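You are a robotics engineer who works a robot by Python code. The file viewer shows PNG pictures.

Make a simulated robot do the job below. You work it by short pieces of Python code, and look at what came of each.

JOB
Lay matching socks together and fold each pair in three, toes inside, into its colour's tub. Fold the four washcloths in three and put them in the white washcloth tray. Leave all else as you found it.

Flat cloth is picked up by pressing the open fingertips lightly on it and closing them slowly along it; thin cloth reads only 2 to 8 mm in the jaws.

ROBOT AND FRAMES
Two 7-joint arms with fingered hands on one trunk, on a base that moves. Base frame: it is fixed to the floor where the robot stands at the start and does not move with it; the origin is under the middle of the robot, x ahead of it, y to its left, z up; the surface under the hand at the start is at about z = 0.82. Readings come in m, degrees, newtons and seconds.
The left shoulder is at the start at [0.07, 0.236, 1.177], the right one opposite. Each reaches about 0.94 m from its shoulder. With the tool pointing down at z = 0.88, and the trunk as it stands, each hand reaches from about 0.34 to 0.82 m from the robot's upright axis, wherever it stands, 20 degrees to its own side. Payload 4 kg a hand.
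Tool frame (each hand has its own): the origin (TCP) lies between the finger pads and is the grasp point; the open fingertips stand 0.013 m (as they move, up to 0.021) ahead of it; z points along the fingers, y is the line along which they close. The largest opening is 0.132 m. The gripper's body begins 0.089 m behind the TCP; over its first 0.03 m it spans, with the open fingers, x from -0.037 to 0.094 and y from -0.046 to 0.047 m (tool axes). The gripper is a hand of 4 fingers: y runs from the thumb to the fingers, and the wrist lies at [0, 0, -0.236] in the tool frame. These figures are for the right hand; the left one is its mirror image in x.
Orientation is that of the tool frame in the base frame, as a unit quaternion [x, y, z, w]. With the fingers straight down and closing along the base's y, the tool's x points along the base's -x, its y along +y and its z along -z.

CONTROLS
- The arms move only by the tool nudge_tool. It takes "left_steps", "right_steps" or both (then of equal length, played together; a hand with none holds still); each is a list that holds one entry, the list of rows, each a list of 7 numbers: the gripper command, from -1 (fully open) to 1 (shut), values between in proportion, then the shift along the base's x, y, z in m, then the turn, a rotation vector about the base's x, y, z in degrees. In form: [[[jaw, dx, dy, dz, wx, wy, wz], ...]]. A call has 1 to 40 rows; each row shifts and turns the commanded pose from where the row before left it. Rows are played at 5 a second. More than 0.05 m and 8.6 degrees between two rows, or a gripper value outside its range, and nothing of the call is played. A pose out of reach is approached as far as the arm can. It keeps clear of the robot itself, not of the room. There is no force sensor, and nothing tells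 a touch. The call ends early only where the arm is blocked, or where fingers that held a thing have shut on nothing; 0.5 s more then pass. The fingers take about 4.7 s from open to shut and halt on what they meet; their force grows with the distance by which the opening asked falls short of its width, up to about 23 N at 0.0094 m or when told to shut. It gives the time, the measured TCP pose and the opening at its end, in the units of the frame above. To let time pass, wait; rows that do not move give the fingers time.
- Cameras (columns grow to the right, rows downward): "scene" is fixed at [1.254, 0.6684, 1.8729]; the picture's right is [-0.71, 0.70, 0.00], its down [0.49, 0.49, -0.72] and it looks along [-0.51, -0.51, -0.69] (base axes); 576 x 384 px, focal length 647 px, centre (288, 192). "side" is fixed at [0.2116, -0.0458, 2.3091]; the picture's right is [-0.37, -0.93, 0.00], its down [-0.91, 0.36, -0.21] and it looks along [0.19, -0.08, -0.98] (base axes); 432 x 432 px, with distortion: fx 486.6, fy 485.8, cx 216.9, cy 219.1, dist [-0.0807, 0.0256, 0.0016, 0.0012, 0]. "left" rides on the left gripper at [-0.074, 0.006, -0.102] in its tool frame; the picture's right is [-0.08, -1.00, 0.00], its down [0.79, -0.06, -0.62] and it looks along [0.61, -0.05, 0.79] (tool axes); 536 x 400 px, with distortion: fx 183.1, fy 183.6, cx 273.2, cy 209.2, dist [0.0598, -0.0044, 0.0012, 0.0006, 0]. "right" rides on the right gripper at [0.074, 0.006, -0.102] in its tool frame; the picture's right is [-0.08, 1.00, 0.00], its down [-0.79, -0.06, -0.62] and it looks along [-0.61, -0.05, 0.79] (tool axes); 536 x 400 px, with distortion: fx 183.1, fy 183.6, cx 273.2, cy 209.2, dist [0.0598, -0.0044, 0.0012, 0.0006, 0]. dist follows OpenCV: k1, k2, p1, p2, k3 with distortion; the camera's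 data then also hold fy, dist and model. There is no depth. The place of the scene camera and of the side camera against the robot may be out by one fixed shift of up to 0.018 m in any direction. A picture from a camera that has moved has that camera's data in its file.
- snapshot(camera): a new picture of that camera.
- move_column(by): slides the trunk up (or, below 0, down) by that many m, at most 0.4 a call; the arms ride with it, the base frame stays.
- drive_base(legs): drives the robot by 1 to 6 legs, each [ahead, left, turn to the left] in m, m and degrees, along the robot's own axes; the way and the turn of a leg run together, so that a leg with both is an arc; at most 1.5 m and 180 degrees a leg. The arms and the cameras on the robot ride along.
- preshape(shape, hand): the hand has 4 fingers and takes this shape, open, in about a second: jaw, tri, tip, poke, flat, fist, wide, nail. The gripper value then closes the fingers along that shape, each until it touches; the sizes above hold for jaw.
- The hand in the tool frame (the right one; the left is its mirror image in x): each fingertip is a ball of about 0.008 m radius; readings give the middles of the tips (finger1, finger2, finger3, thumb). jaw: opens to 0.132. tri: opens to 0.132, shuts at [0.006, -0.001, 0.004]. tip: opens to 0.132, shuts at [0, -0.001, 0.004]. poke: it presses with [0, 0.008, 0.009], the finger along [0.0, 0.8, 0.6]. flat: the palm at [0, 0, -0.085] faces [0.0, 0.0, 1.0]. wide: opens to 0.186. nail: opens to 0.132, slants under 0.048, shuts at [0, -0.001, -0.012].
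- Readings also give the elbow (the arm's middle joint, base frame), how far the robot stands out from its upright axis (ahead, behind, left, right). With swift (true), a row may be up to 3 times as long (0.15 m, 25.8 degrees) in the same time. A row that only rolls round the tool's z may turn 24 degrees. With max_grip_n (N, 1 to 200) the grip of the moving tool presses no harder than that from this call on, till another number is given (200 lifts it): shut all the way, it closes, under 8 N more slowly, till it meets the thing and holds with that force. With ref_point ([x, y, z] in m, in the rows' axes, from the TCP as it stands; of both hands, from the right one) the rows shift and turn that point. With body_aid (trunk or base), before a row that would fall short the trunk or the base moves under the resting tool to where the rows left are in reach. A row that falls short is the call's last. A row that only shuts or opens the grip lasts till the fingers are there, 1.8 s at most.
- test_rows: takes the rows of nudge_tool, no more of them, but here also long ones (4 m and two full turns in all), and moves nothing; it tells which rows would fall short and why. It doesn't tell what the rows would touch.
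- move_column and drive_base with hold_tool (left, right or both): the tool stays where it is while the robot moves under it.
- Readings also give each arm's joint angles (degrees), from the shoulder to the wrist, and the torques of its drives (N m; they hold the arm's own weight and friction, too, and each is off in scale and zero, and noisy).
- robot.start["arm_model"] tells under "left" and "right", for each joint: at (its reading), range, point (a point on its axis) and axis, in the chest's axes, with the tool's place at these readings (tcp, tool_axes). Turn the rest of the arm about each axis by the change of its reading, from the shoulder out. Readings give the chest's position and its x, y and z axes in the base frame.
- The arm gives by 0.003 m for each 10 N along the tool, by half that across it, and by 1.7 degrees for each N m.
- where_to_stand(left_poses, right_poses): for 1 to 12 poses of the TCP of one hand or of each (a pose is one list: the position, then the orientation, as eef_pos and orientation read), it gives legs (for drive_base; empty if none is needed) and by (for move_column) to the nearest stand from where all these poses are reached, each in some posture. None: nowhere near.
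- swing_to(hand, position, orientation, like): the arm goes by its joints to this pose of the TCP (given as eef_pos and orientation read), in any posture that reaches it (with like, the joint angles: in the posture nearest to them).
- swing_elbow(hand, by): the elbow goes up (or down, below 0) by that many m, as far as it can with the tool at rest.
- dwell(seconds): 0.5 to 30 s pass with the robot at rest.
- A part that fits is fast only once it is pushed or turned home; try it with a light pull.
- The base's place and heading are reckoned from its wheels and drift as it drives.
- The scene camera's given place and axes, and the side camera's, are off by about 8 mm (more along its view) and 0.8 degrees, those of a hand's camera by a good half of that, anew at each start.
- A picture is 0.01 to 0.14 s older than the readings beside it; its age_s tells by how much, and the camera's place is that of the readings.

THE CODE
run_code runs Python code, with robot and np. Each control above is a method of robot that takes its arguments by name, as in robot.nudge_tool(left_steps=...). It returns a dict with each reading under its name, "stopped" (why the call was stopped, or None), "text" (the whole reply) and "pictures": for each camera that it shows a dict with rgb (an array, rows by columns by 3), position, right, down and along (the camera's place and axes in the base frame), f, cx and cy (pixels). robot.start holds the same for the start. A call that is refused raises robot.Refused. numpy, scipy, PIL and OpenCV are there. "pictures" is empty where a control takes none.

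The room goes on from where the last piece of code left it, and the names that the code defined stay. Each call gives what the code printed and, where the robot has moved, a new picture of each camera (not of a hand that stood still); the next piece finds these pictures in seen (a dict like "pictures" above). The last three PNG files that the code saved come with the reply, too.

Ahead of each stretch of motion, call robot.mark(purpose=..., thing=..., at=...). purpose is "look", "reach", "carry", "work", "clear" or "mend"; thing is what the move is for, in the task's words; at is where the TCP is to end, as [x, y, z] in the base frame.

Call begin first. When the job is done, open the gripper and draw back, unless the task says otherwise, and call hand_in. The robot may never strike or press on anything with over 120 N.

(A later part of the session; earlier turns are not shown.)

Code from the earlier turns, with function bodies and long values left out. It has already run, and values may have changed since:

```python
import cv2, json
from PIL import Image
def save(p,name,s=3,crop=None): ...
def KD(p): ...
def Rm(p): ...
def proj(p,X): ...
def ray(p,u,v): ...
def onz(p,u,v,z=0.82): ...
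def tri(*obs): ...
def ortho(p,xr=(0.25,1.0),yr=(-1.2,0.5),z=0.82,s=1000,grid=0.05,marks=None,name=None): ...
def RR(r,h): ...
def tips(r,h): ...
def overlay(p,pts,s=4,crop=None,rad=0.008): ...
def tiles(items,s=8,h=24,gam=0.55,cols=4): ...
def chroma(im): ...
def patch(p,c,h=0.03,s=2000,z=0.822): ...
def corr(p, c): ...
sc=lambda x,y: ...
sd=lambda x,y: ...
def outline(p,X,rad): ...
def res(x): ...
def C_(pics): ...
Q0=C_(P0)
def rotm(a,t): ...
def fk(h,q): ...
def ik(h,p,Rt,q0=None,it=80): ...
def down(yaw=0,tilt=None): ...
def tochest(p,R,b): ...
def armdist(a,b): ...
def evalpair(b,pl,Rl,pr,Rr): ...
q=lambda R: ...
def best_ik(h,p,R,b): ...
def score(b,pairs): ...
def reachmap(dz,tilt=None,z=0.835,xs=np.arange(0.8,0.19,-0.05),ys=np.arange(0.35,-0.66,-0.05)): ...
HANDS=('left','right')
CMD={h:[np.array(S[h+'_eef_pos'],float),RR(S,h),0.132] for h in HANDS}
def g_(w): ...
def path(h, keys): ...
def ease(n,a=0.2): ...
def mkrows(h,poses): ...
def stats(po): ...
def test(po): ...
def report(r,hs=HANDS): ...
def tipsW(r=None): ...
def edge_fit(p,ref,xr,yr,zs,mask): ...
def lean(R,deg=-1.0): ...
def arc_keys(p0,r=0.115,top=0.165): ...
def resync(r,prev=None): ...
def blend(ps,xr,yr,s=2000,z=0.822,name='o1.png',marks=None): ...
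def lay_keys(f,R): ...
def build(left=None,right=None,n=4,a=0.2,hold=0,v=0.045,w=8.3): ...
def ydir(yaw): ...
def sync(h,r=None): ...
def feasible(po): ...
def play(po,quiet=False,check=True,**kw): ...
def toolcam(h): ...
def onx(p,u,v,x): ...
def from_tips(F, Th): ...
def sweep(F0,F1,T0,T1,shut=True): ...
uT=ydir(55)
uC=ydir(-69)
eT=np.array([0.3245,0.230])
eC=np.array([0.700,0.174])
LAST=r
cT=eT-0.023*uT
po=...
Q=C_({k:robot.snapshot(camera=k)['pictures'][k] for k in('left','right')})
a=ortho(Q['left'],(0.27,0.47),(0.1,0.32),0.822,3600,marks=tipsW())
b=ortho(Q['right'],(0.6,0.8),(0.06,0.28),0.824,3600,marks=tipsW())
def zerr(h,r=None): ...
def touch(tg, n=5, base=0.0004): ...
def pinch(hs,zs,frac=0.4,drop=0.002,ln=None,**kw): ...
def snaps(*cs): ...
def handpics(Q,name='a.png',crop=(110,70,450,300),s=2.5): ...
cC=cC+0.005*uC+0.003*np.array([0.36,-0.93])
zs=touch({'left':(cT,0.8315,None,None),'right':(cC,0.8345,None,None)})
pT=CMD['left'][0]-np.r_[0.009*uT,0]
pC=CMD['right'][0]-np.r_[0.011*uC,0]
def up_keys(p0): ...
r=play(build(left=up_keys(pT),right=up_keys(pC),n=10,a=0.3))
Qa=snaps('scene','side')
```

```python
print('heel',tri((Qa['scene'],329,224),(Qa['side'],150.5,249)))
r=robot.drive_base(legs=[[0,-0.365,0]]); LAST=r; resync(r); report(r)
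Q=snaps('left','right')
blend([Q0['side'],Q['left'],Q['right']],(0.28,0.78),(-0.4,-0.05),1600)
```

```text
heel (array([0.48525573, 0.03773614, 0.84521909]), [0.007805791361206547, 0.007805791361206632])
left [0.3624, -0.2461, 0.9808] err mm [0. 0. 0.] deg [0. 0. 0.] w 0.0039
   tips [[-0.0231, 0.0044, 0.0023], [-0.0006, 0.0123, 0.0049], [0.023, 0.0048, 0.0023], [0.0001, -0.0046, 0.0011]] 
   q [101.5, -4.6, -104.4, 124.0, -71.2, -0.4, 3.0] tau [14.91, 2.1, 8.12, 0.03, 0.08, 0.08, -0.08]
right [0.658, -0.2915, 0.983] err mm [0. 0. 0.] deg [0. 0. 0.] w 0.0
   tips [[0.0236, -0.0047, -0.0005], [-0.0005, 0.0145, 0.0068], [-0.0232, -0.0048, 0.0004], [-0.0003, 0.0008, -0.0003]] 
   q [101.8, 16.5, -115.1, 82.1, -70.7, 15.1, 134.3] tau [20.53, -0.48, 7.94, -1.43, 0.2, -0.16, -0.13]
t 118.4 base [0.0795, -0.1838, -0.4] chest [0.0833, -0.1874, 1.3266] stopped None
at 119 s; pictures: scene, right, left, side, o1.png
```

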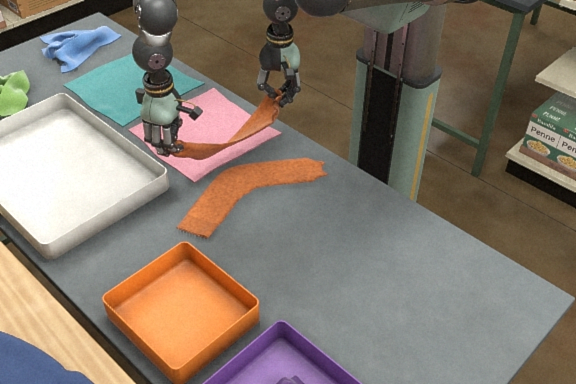

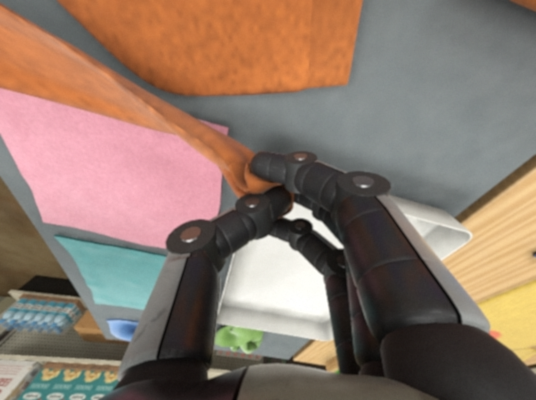

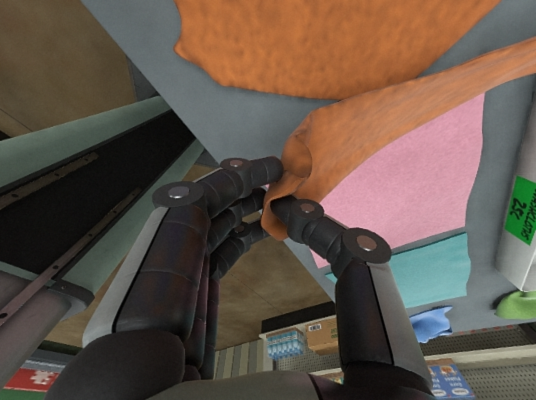

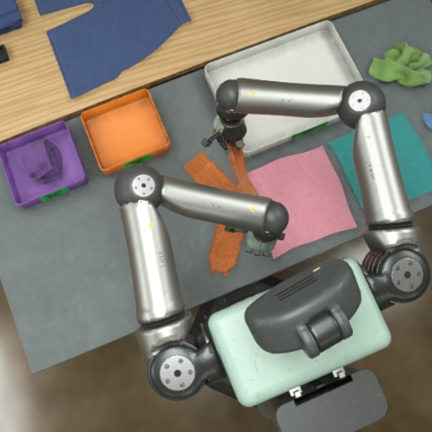

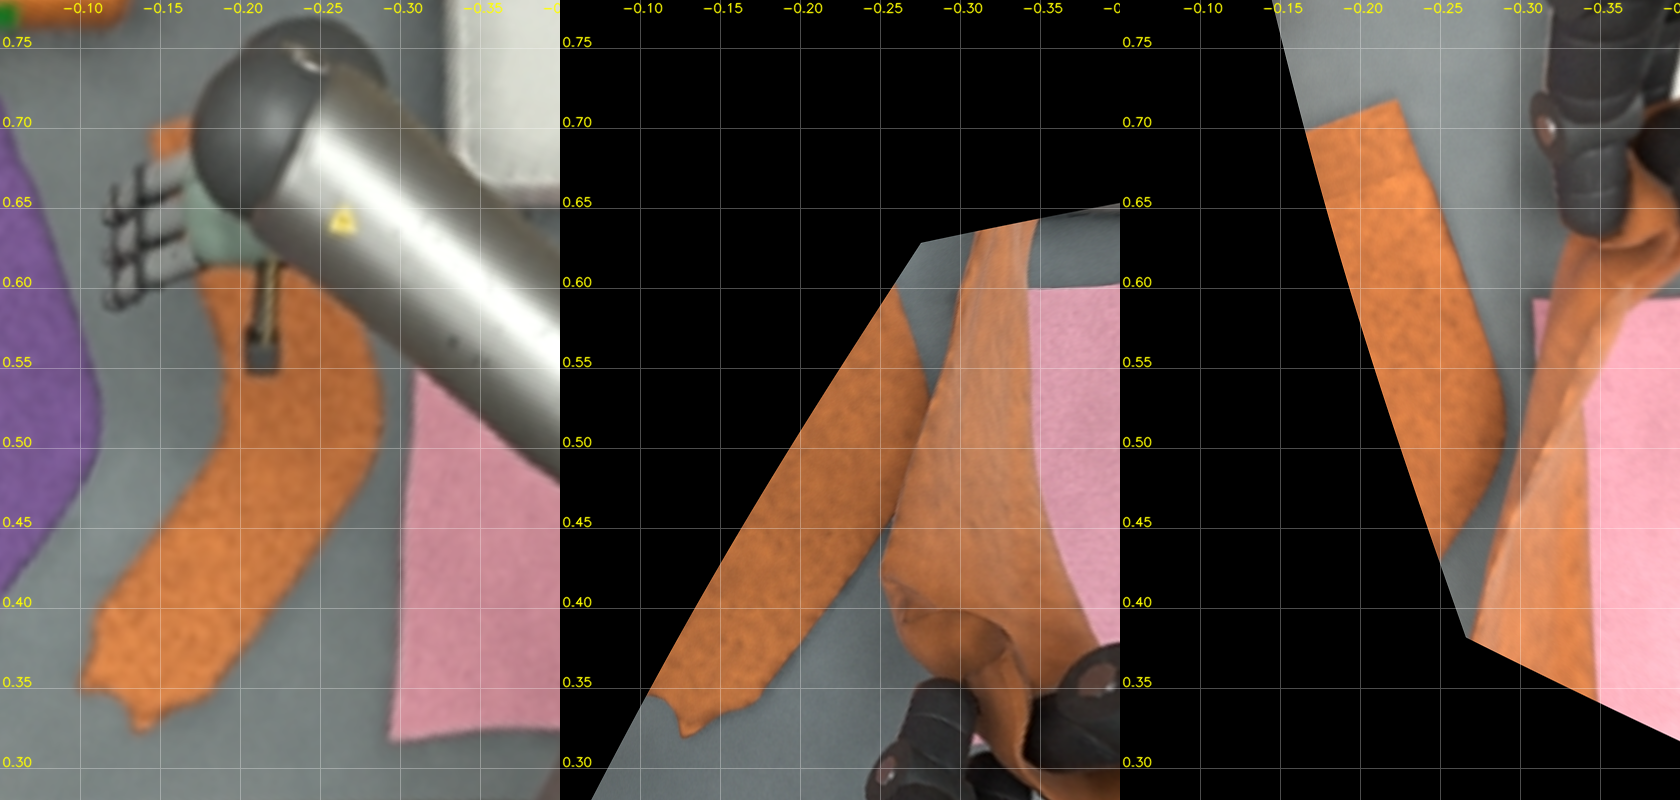

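```python
Q=snaps('left','right','scene','side')
def yzview(p,x,yr=(-0.40,-0.18),zr=(0.82,1.0),s=2500):
    ys=np.arange(yr[1],yr[0],-1/s);zs=np.arange(zr[1],zr[0],-1/s);Y,Z=np.meshgrid(ys,zs)
    uv=proj(p,np.stack([np.full_like(Y,x),Y,Z],-1)).astype(np.float32)
    return cv2.remap(np.ascontiguousarray(p['rgb']),uv[...,0],uv[...,1],cv2.INTER_LINEAR)
ims=[yzview(Q[k],0.51) for k in('left','right','scene')]
for im in ims:
    for y in np.arange(-0.4,-0.18,0.02): cv2.line(im,(int((-0.18-y)*2500),0),(int((-0.18-y)*2500),450),(255,255,255),1); cv2.putText(im,'%d'%round(y*100),(int((-0.18-y)*2500)-12,12),0,.4,(255,255,0),1)
    for z in np.arange(0.82,1.0,0.02): cv2.line(im,(0,int((1-z)*2500)),(550,int((1-z)*2500)),(255,255,255),1); cv2.putText(im,'%d'%round(z*100),(0,int((1-z)*2500)),0,.4,(255,255,0),1)
Image.fromarray(np.hstack(ims)).save('a.png')
```

```text
at 119 s; pictures: a.png
```

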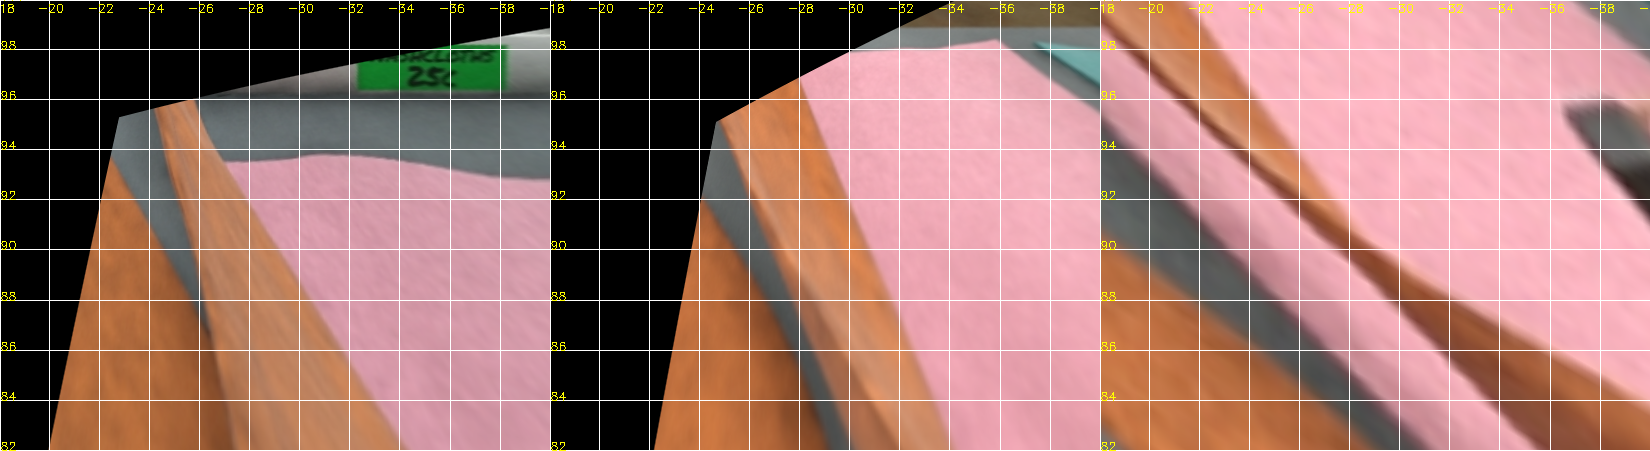

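```python
fT=np.array([0.370,-0.141,0.840]); fC=np.array([0.6585,-0.202,0.8425])
RT=lean(down(53),2); RC=lean(down(-71.5),2)
def lay_keys(f,R): return [(0.33,f+[0,-0.069,0.096],R,None),(0.66,f+[0,-0.028,0.056],None,None),(1,f,None,None)]
r=play(build(left=lay_keys(fT,RT),right=lay_keys(fC,RC),n=14,a=0.25),quiet=True)
robot.mark(purpose='clear',thing='orange sock',at=list(fT))
uT=ydir(53); uC=ydir(-71.5)
r=play(build(left=[(1,fT+np.r_[0.026*uT,0.001],None,0.052)],right=[(1,fC+np.r_[0.024*uC,0.001],None,0.048)],n=10,a=0))
Q=snaps('left','right','scene'); handpics(Q); save(Q['scene'],'c.png',5,(150,110,370,260))
a=ortho(Q['left'],(0.28,0.48),(-0.27,-0.05),0.822,3600,marks=tipsW());b=ortho(Q['right'],(0.58,0.78),(-0.31,-0.09),0.824,3600,marks=tipsW())
Image.fromarray(np.hstack([a[:720],b[:720]])).save('o1.png')
```

```text
left [0.3491, -0.124, 0.8418] err mm [-0.1  1.4  0.8] deg [0.1 0.3 0.1] w 0.0504
   tips [[-0.0231, 0.0333, 0.0048], [-0.0003, 0.0332, 0.0049], [0.0228, 0.033, 0.0041], [0.0, -0.0355, 0.0039]] 
   q [86.5, 9.6, -127.1, 128.1, -60.3, -27.0, -13.5] tau [15.26, 0.1, 6.11, 3.55, 0.11, 0.0, -0.06]
right [0.681, -0.1927, 0.844] err mm [-0.3  1.7  0.5] deg [ 0.  -0.  -0.1] w 0.0477
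   tips [[0.0231, 0.0321, 0.0046], [0.0005, 0.0325, 0.0051], [-0.0231, 0.0325, 0.0051], [-0.0006, -0.0334, 0.0047]] 
   q [84.4, -6.7, -122.6, 48.1, -63.0, 17.4, 131.3] tau [20.55, -1.0, 5.37, -1.57, 0.14, -0.19, -0.21]
t 126.3 base [0.0795, -0.1838, -0.4] chest [0.0833, -0.1851, 1.3275] stopped None
at 126 s; pictures: scene, right, left, side, a.png, c.png, o1.png
```

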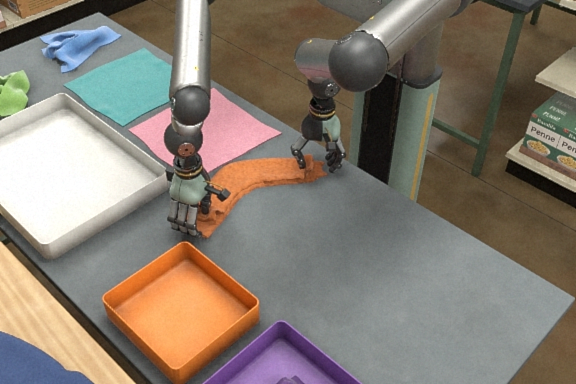

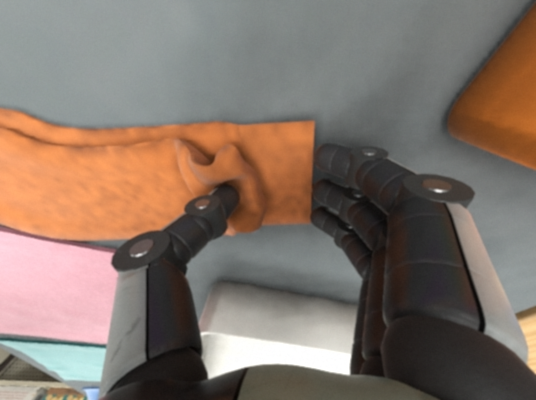

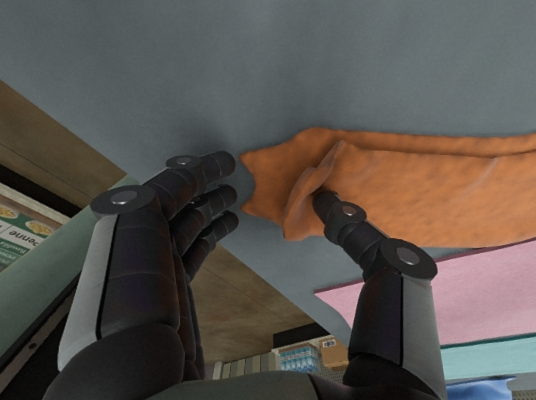

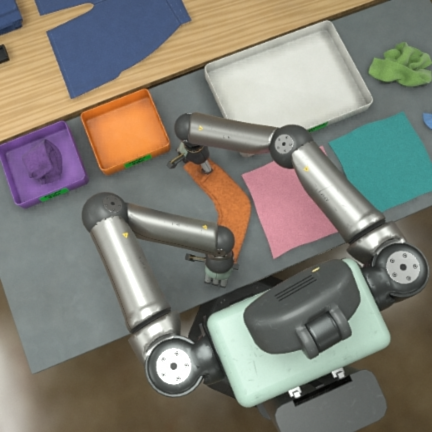

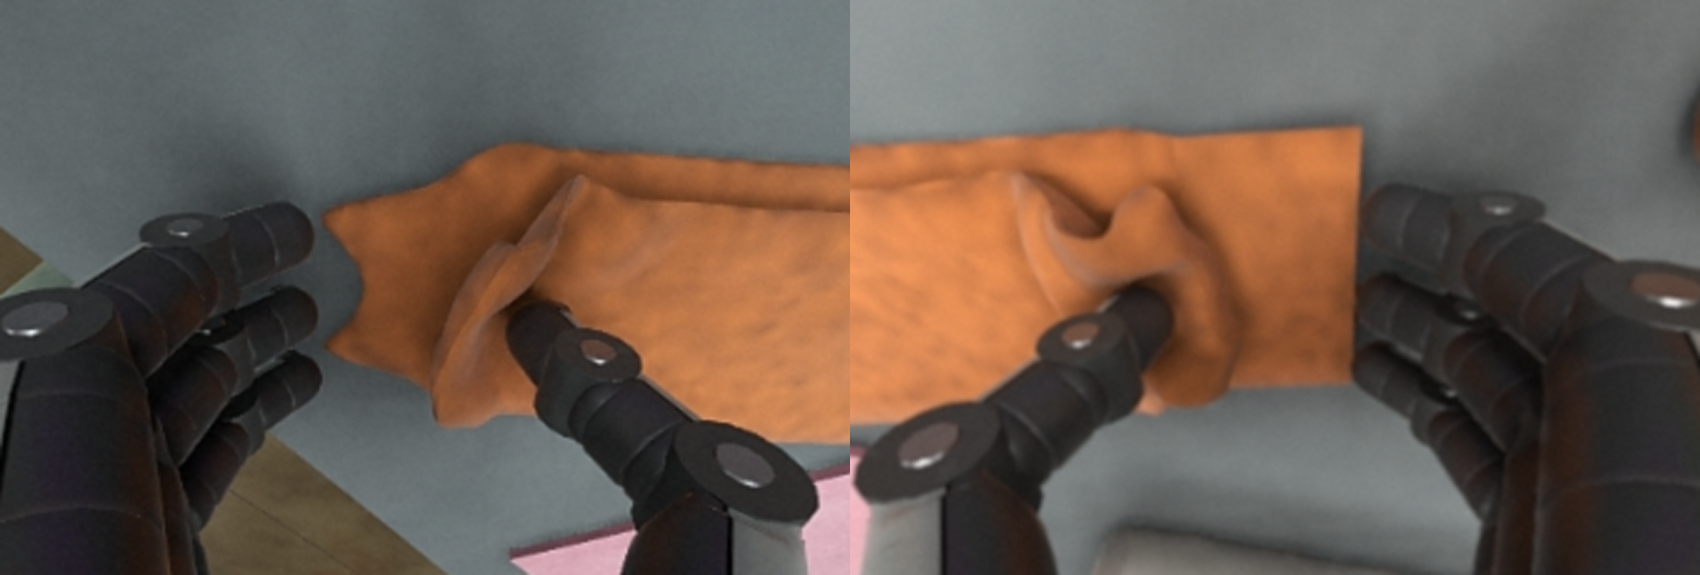

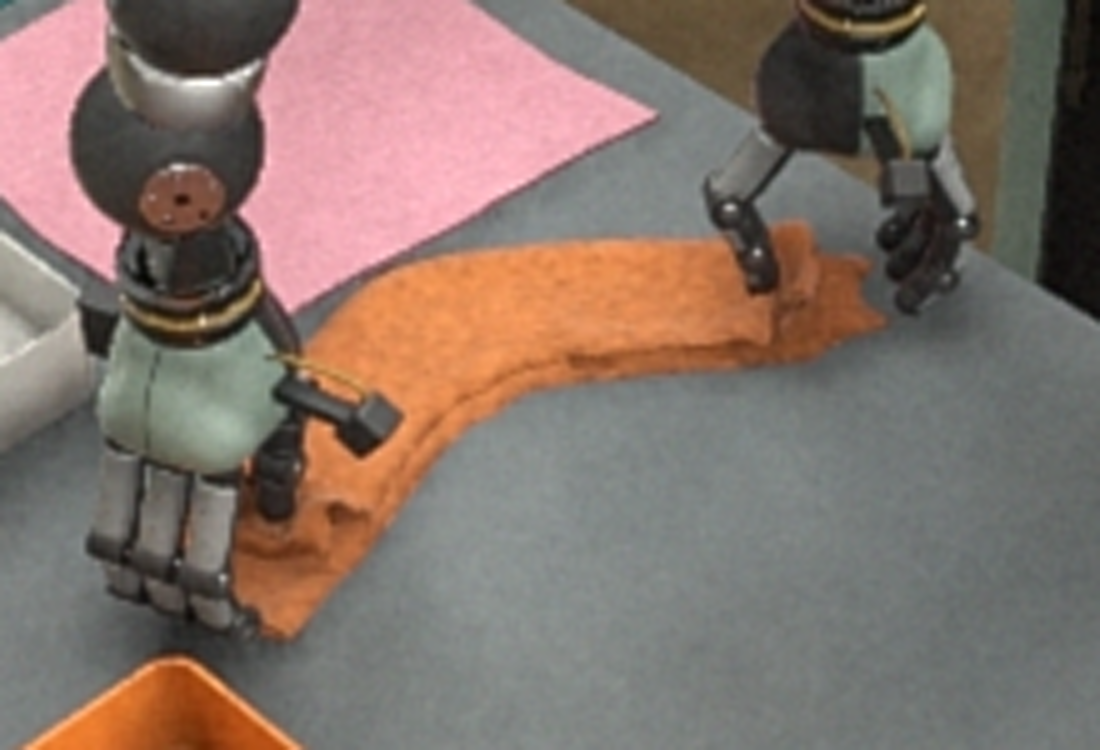

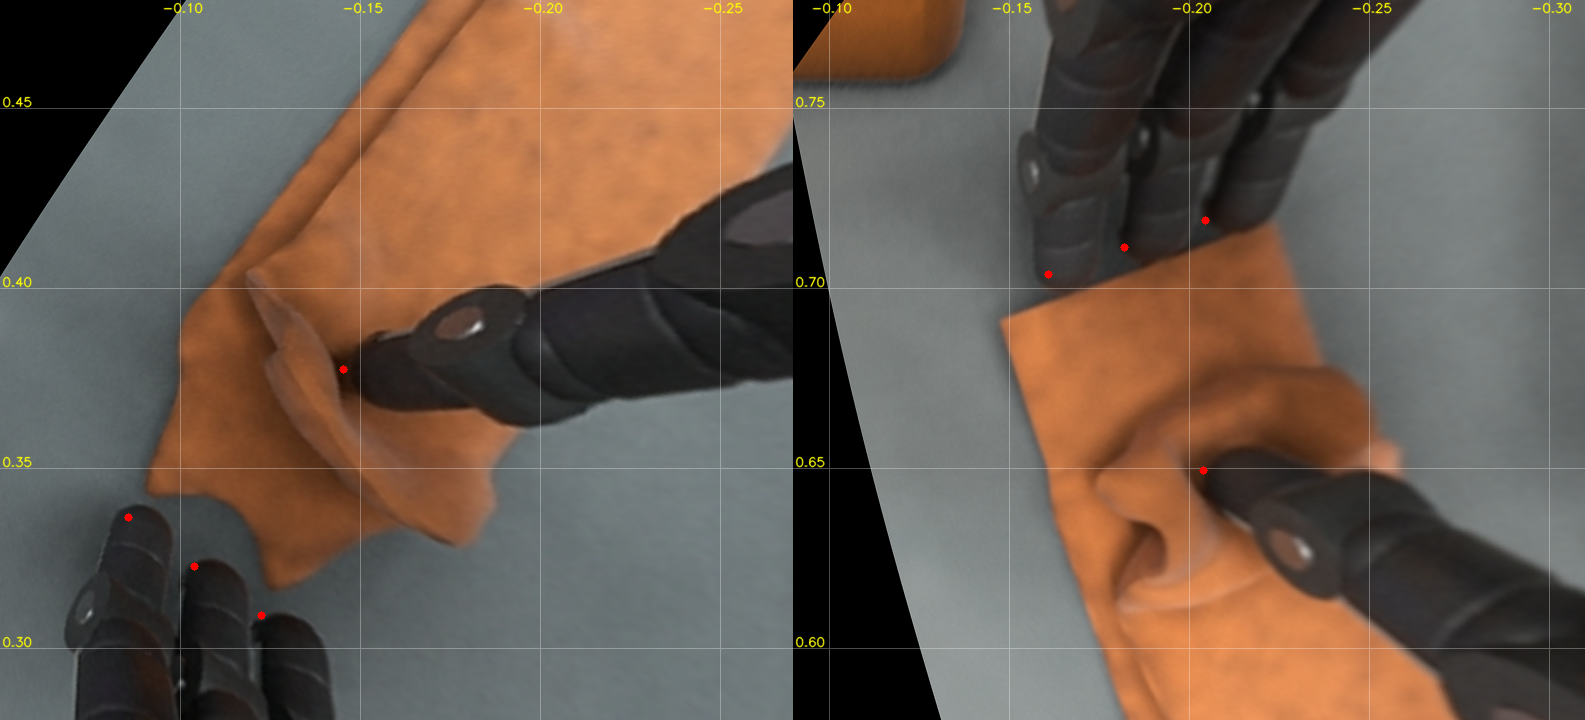

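```python
cT=CMD['left'][0][:2]+[-0.001,-0.004]
pr=CMD['right'][0]
robot.mark(purpose='reach',thing='toes of the orange pair',at=[*cT,0.832])
po=build(left=[(1,[*cT,0.8318],lean(down(53),4),0.052)],
         right=[(0.3,pr+[-0.012,-0.004,0.04],None,None),(1,[0.64,-0.40,0.95],None,None)],n=10,a=0.25)
r=play(po)
zs={'left':min(LAST['left_eef_pos'][2]-0.003,0.8318)}
print(zs)
r=pinch(['left'],zs,frac=0.55,drop=0.0025)
Q=snaps('left','scene'); handpics(Q,s=3.5)
```

```text
left [0.3483, -0.1274, 0.8355] err mm [0.1 2.  3.7] deg [ 0.2  0.3 -0.1] w 0.0512
   tips [[-0.0231, 0.0336, 0.0044], [0.0, 0.034, 0.0048], [0.0227, 0.0346, 0.0045], [0.0, -0.0355, 0.0039]] 
   q [85.5, 9.6, -127.8, 128.4, -59.6, -30.2, -13.9] tau [13.44, -0.58, 5.24, 2.45, 0.73, -0.14, -0.03]
right [0.6395, -0.3992, 0.9508] err mm [-0.5  0.8  0.8] deg [ 0.1  0.3 -0.3] w 0.0479
   tips [[0.0231, 0.0321, 0.0046], [0.0005, 0.0325, 0.0051], [-0.0231, 0.0325, 0.0051], [-0.0006, -0.0334, 0.0047]] 
   q [101.0, 30.8, -119.1, 89.4, -68.2, 11.0, 129.1] tau [19.17, -1.49, 8.24, -1.24, 0.09, -0.1, -0.23]
t 130.0 base [0.0795, -0.1838, -0.4] chest [0.0827, -0.1864, 1.3258] stopped None
{'left': 0.8318}
left [0.3702, -0.1455, 0.8322] err mm [-0.9  1.1  2.9] deg [-0.2  0.1 -0.1] w 0.0113
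   tips [[-0.0227, 0.0096, 0.0025], [-0.0006, 0.0137, 0.0037], [0.0229, 0.0097, 0.0029], [0.0001, -0.006, -0.0005]] 
   q [85.6, 8.8, -126.2, 124.0, -58.9, -27.4, -16.9] tau [14.93, 0.14, 5.97, 2.0, 0.26, -0.37, -0.02]
t 133.5 base [0.0794, -0.1838, -0.4] chest [0.0824, -0.1864, 1.3258] stopped None
at 135 s; pictures: scene, right, left, side, a.png
```

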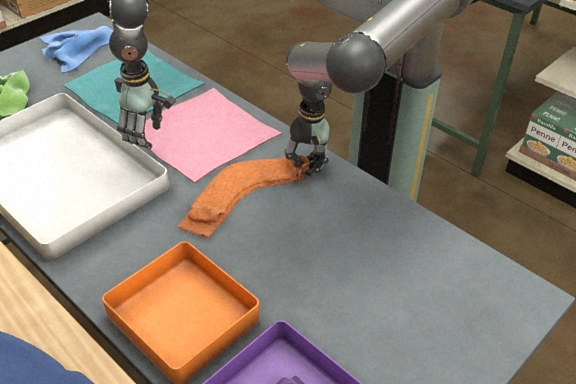

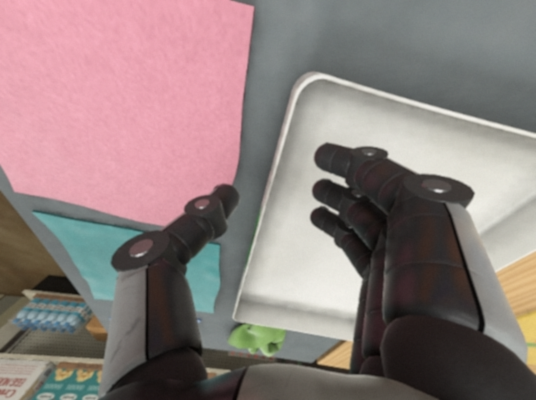

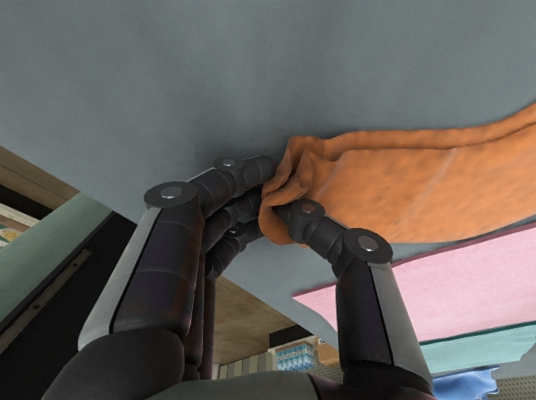

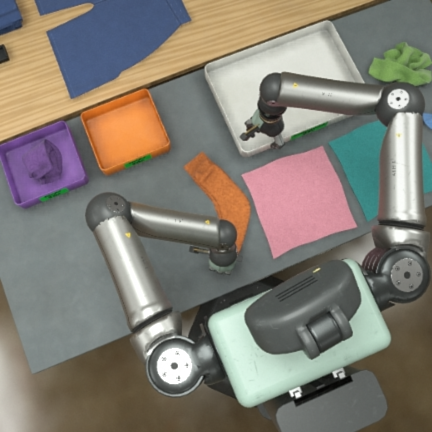

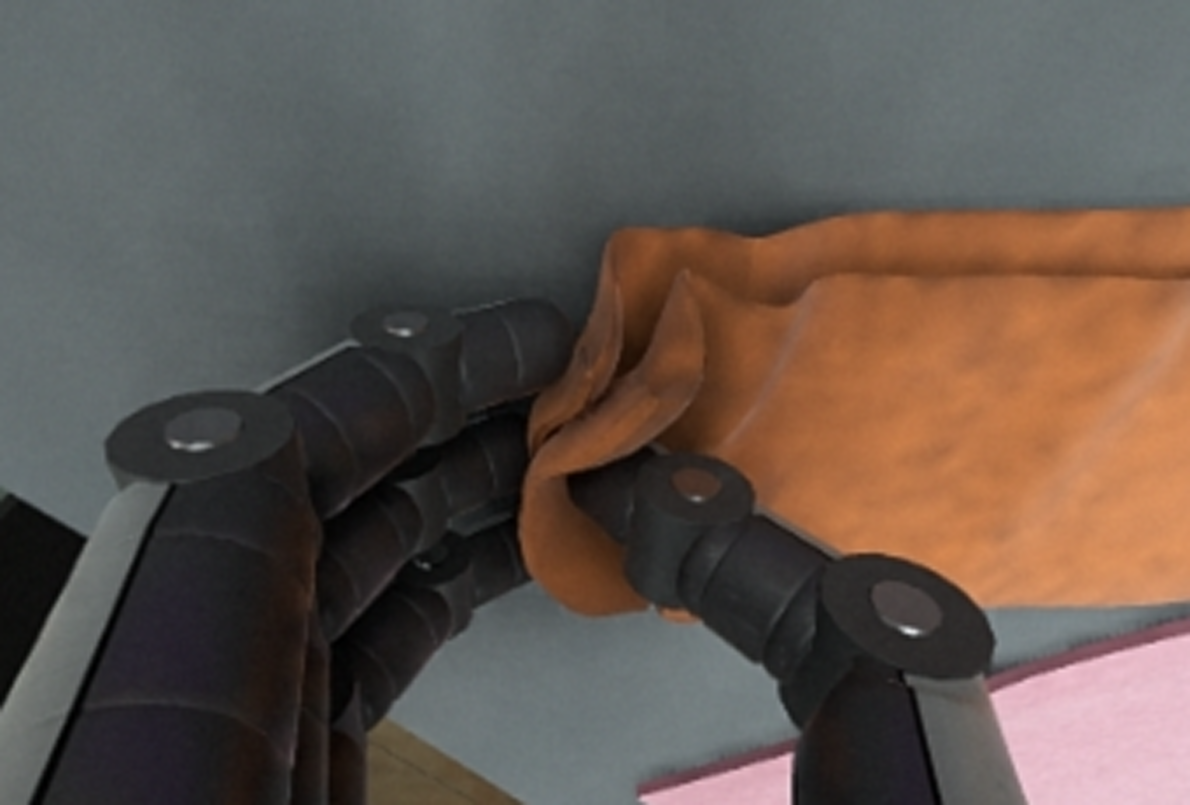

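```python
robot.mark(purpose='work',thing='fold the orange toes in',at=[0.53,-0.223,0.851])
po=build(left=[(0.22,[0.383,-0.154,0.872],lean(down(56),0),None),(0.5,[0.438,-0.185,0.908],lean(down(62),-7),None),(0.78,[0.50,-0.213,0.889],lean(down(68),-14),None),(1,[0.531,-0.224,0.852],lean(down(71),-18),None)],n=14,a=0.2)
r=play(po)
Q=snaps('left','scene'); handpics(Q,s=3.5); save(Q['scene'],'c.png',6,(150,100,350,260))
```

```text
left [0.5317, -0.2244, 0.8525] err mm [ 0.7 -0.4  0.5] deg [ 0.1 -0.2  0.2] w 0.0
   tips [[-0.0236, -0.0015, 0.0041], [0.0003, 0.0137, 0.0056], [0.023, -0.0022, 0.0033], [-0.0002, -0.0047, 0.0028]] 
   q [86.3, -9.5, -122.1, 65.2, -69.4, 24.3, -32.9] tau [20.64, -0.1, 6.86, -0.64, -0.14, 0.14, 0.0]
t 139.4 base [0.0794, -0.1838, -0.4] chest [0.0837, -0.1871, 1.3291] stopped None
at 141 s; pictures: scene, left, side, a.png, c.png
```

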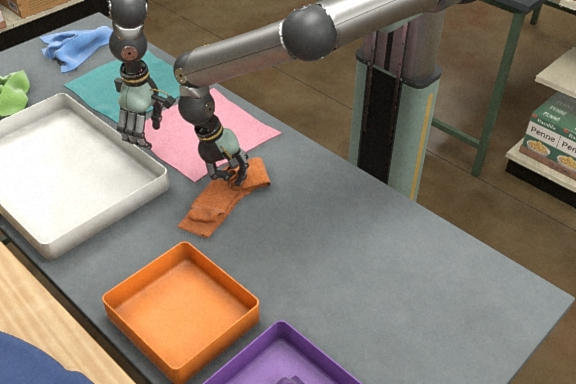

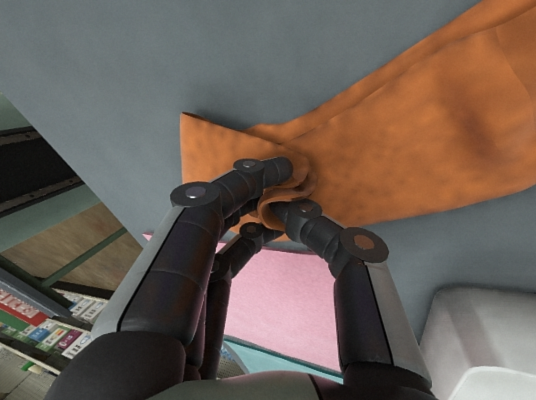

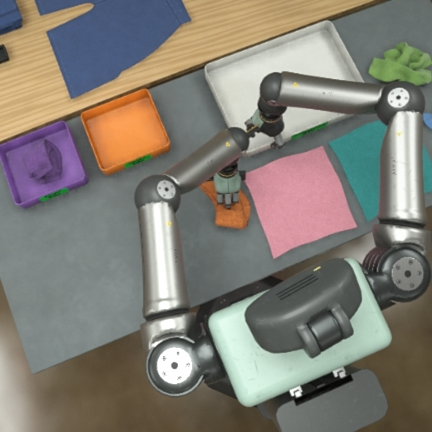

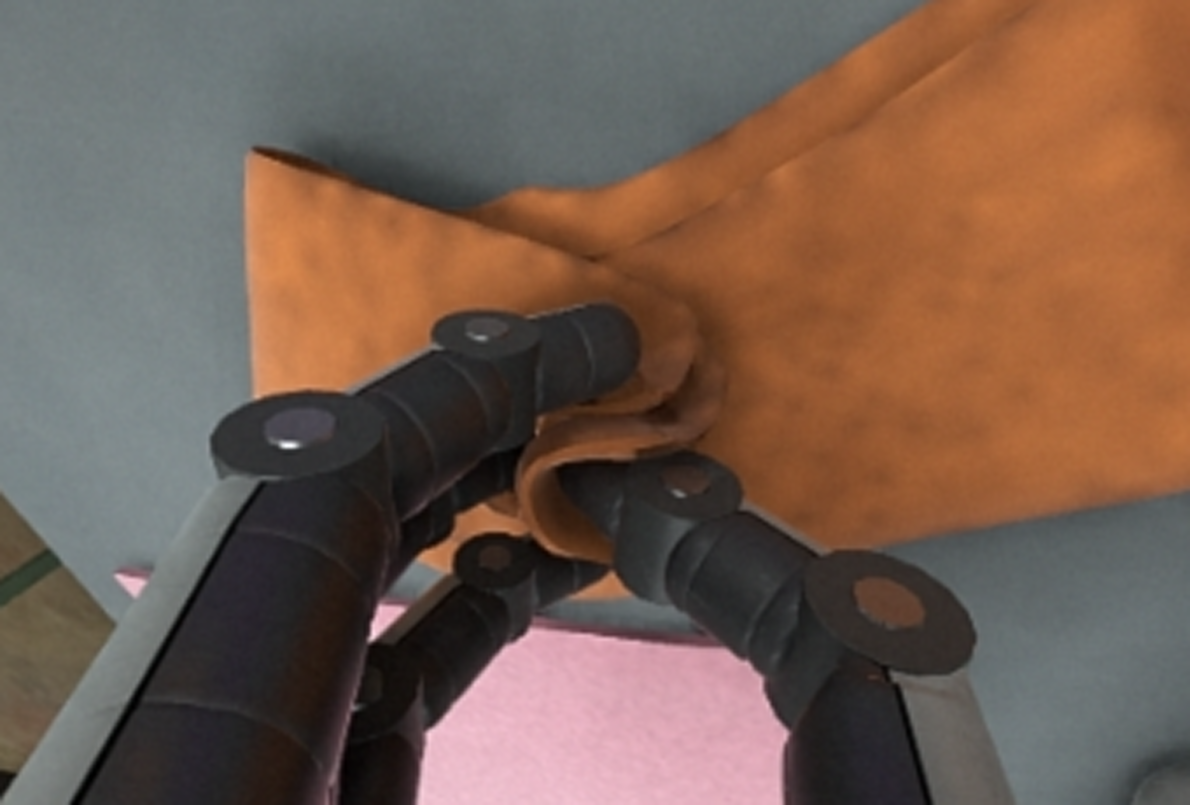

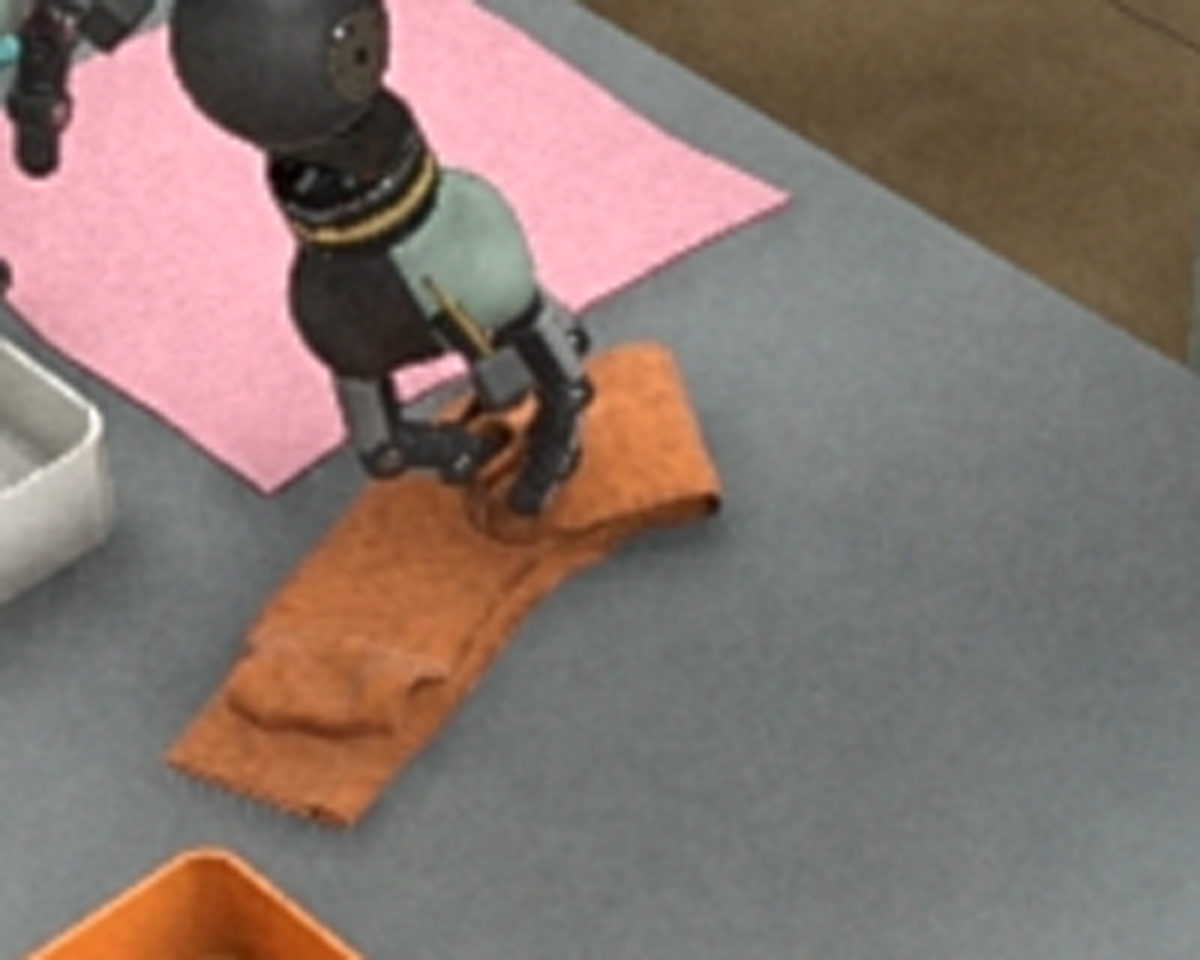

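```python
d=-ydir(71)
p=CMD['left'][0]
po=build(left=[(0.4,p+np.r_[0.012*d,0.001],lean(down(71),-4),0.025),(0.8,p+np.r_[0.052*d,0.001],lean(down(71),2),0.035),(1,p+np.r_[0.055*d,0.035],None,0.045)],n=13,a=0.15)
r=play(po,quiet=True)
cC=np.array([0.6795,-0.1965])
robot.mark(purpose='reach',thing='cuffs of the orange pair',at=[*cC,0.835])
po=build(left=[(0.3,[0.56,-0.17,0.93],None,None),(0.8,[0.44,0.0,0.94],lean(down(80),8),0.07),(1,[0.43,0.01,0.94],None,None)],
         right=[(0.25,[0.645,-0.39,0.95],None,None),(0.8,[0.675,-0.215,0.895],lean(down(-71.5),4),0.056),(1,[*cC,0.866],None,None)],n=14,a=0.18)
r=play(po)
Q=snaps('right','scene'); handpics(Q,s=3,crop=(0,60,450,300))
blend([Q['right'],Q['scene']],(0.40,0.76),(-0.33,-0.11),2600,z=0.825,marks=tipsW())
```

```text
left [0.4301, 0.0111, 0.9408] err mm [0.1 1.1 0.8] deg [0.  0.  0.1] w 0.0689
   tips [[-0.0234, 0.0427, 0.0046], [0.0, 0.0431, 0.005], [0.0232, 0.0422, 0.0051], [0.0006, -0.0444, 0.0045]] 
   q [101.6, 45.4, -122.9, 141.5, -66.7, -21.7, -8.8] tau [13.96, -0.57, 6.11, 1.96, 0.17, -0.12, -0.15]
right [0.6787, -0.1952, 0.8667] err mm [-0.8  1.3  0.7] deg [-0.2 -0.1  0.2] w 0.0552
   tips [[0.0231, 0.035, 0.0052], [0.0008, 0.0361, 0.0049], [-0.023, 0.0353, 0.0048], [-0.0005, -0.0371, 0.0034]] 
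   q [86.1, -6.7, -120.6, 47.8, -67.5, 18.9, 129.3] tau [21.26, -1.56, 5.82, -1.9, 0.01, -0.07, -0.15]
t 149.3 base [0.0795, -0.1838, -0.4] chest [0.0835, -0.1843, 1.3269] stopped None
at 149 s; pictures: scene, right, left, side, a.png, o1.png
```

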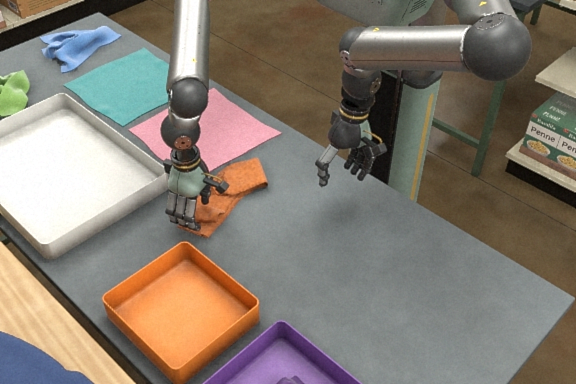

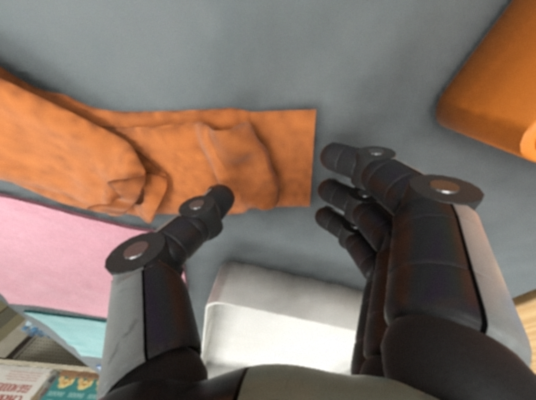

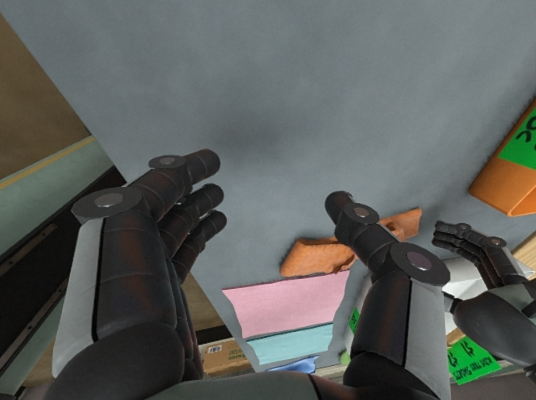

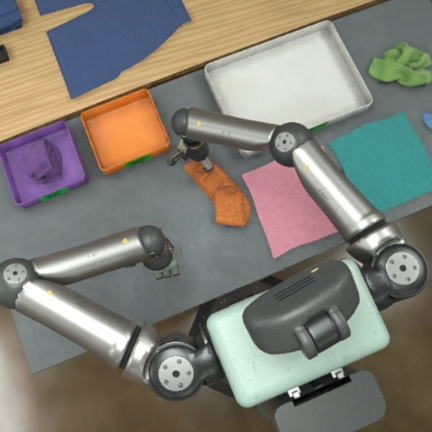

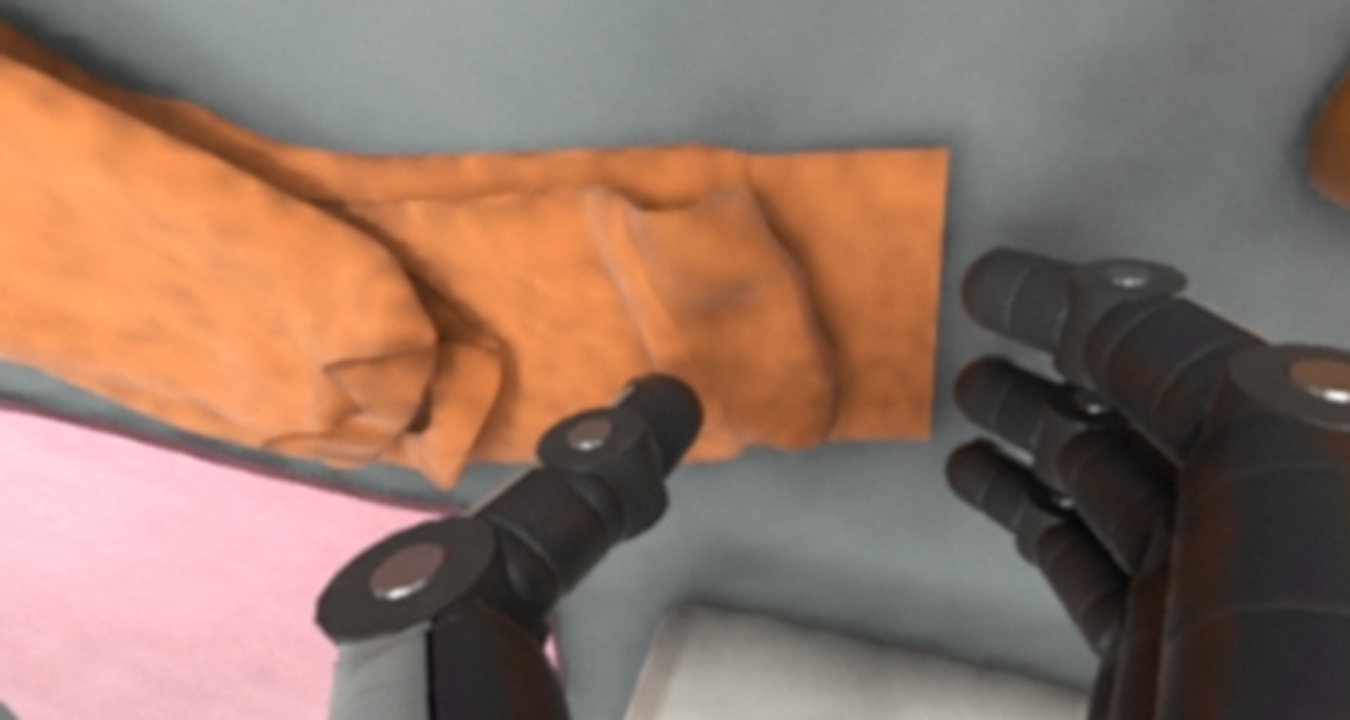

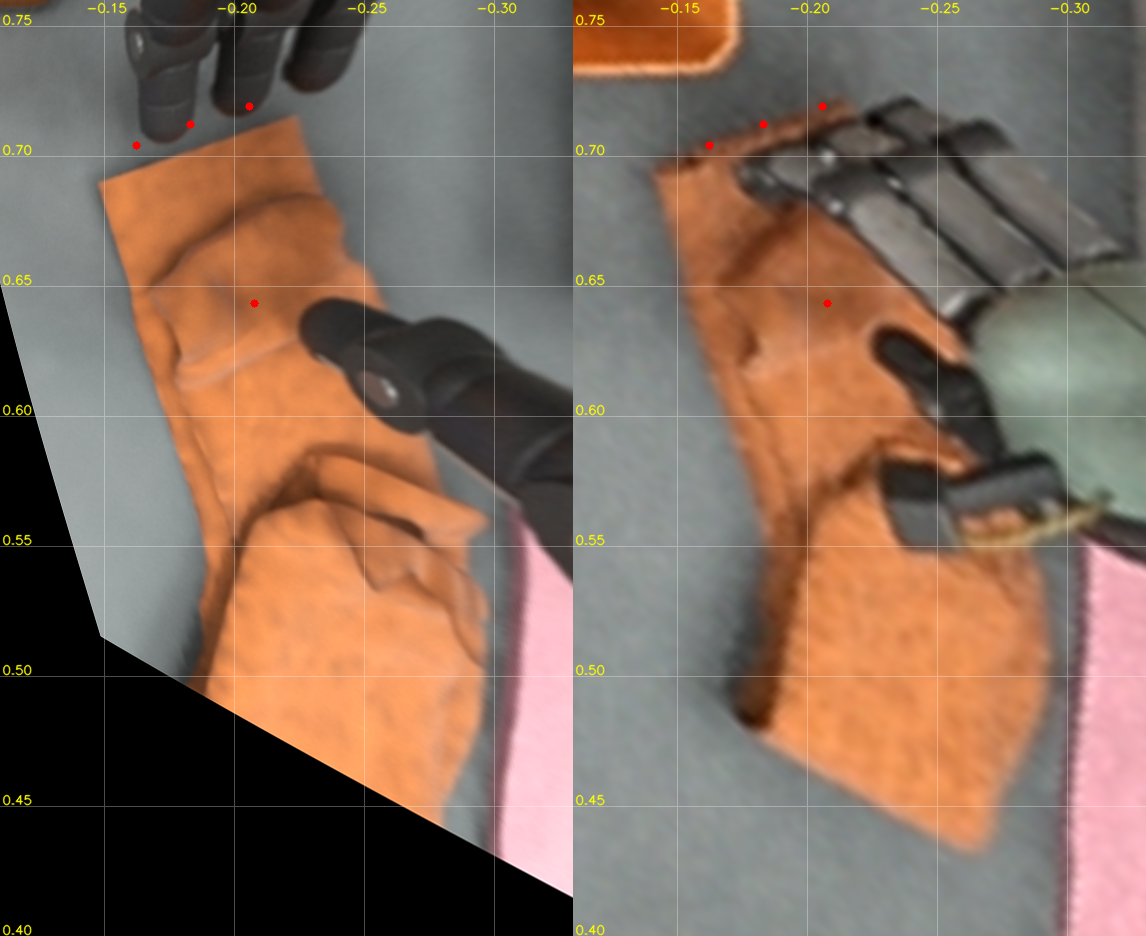

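```python
uC=ydir(-71.5)
cC=np.array([0.6795,-0.1965])+0.003*uC+0.003*np.array([0.32,-0.95])
zs=touch({'right':(cC,0.8345,lean(down(-71.5),4),0.049)},n=5)
zs['right']-=0.001
r=pinch(['right'],zs,frac=0.55,drop=0.0025)
Q=snaps('right'); handpics(Q,s=3.5)
```

```text
touch {'right': (np.float64(0.8345), np.float64(3.4), 17.4)}
right [0.6583, -0.2054, 0.8365] err mm [0.6 1.5 4.1] deg [-0.1 -0.2  0.2] w 0.0069
   tips [[0.0234, 0.0029, 0.0051], [0.0001, 0.0189, 0.0051], [-0.0229, 0.0025, 0.0065], [0.0001, -0.0154, 0.0038]] 
   q [84.5, -3.2, -121.3, 54.7, -63.8, 14.9, 133.0] tau [17.04, -1.5, 4.27, -0.51, -0.5, 0.16, -0.2]
t 153.8 base [0.0795, -0.1838, -0.4] chest [0.0829, -0.184, 1.3262] stopped None
at 155 s; pictures: scene, right, side, a.png
```

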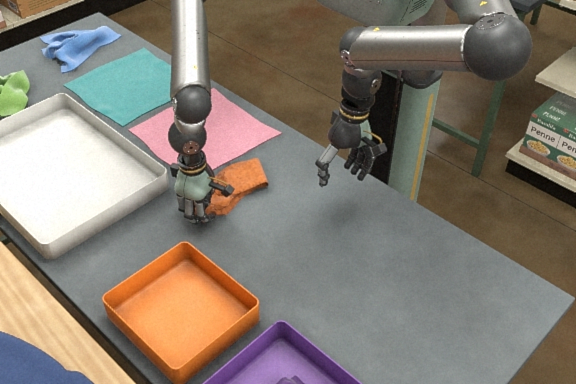

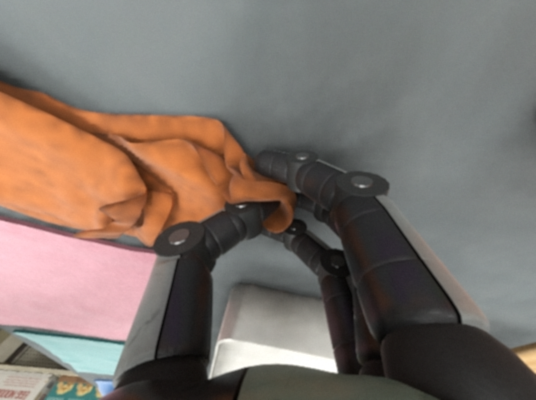

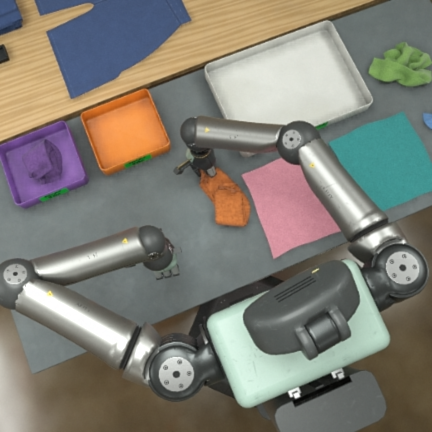

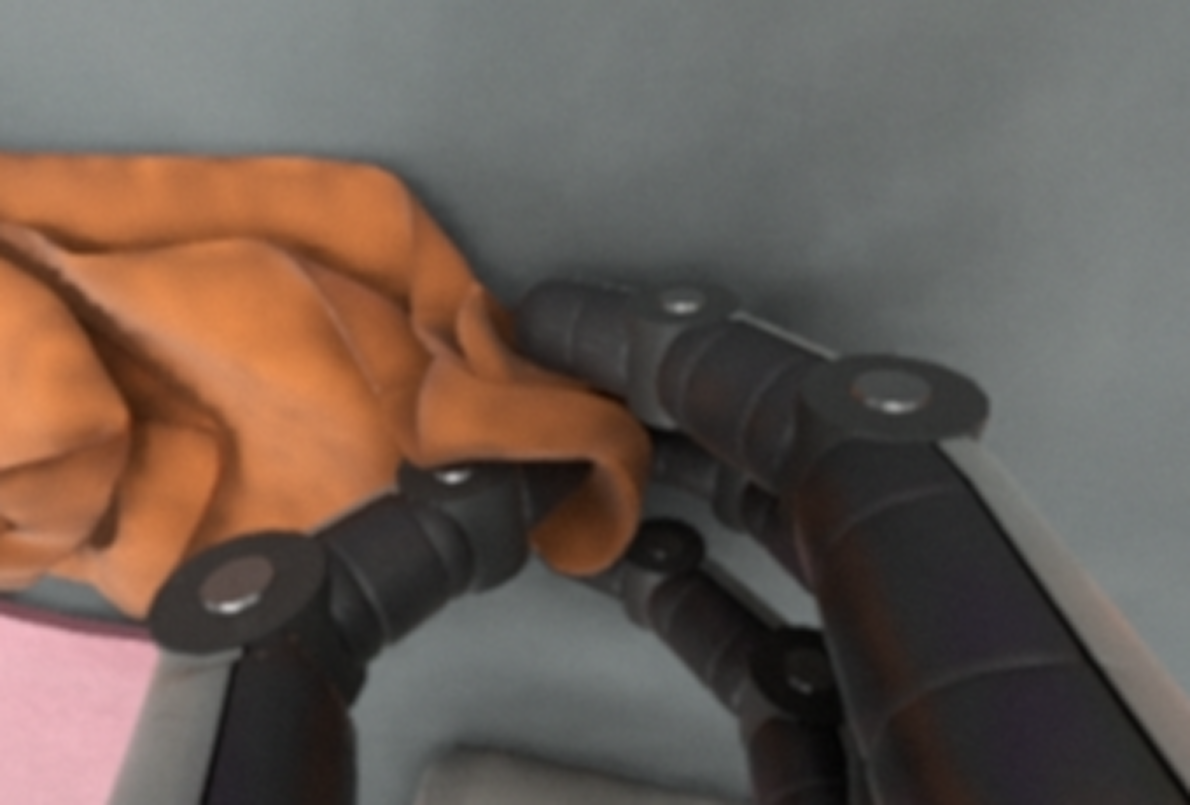

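```python
robot.mark(purpose='work',thing='fold the orange cuffs over the toes',at=[0.505,-0.228,0.862])
po=build(right=[(0.22,[0.646,-0.209,0.868],lean(down(-72),0),None),(0.52,[0.592,-0.222,0.899],lean(down(-74),-10),None),(0.8,[0.533,-0.228,0.887],lean(down(-74),-18),None),(1,[0.505,-0.229,0.861],lean(down(-72),-22),None)],n=14,a=0.2)
r=play(po)
Q=snaps('right','scene','left'); handpics(Q,s=2.5,crop=(110,70,450,330)); save(Q['scene'],'c.png',6,(150,100,350,260))
```

```text
right [0.5046, -0.227, 0.8618] err mm [-0.4  2.   0.8] deg [-0.1  0.3 -0.1] w 0.0
   tips [[0.0233, -0.004, 0.0033], [0.0001, 0.0157, 0.0046], [-0.0232, -0.0119, -0.0007], [-0.0002, -0.0022, -0.001]] 
   q [83.5, 19.4, -117.7, 118.4, -60.3, -40.6, 165.2] tau [14.57, -1.4, 7.85, 2.68, 0.28, -0.36, -0.2]
t 159.1 base [0.0794, -0.1838, -0.4] chest [0.0826, -0.1848, 1.3269] stopped None
at 159 s; pictures: scene, right, side, a.png, c.png
```

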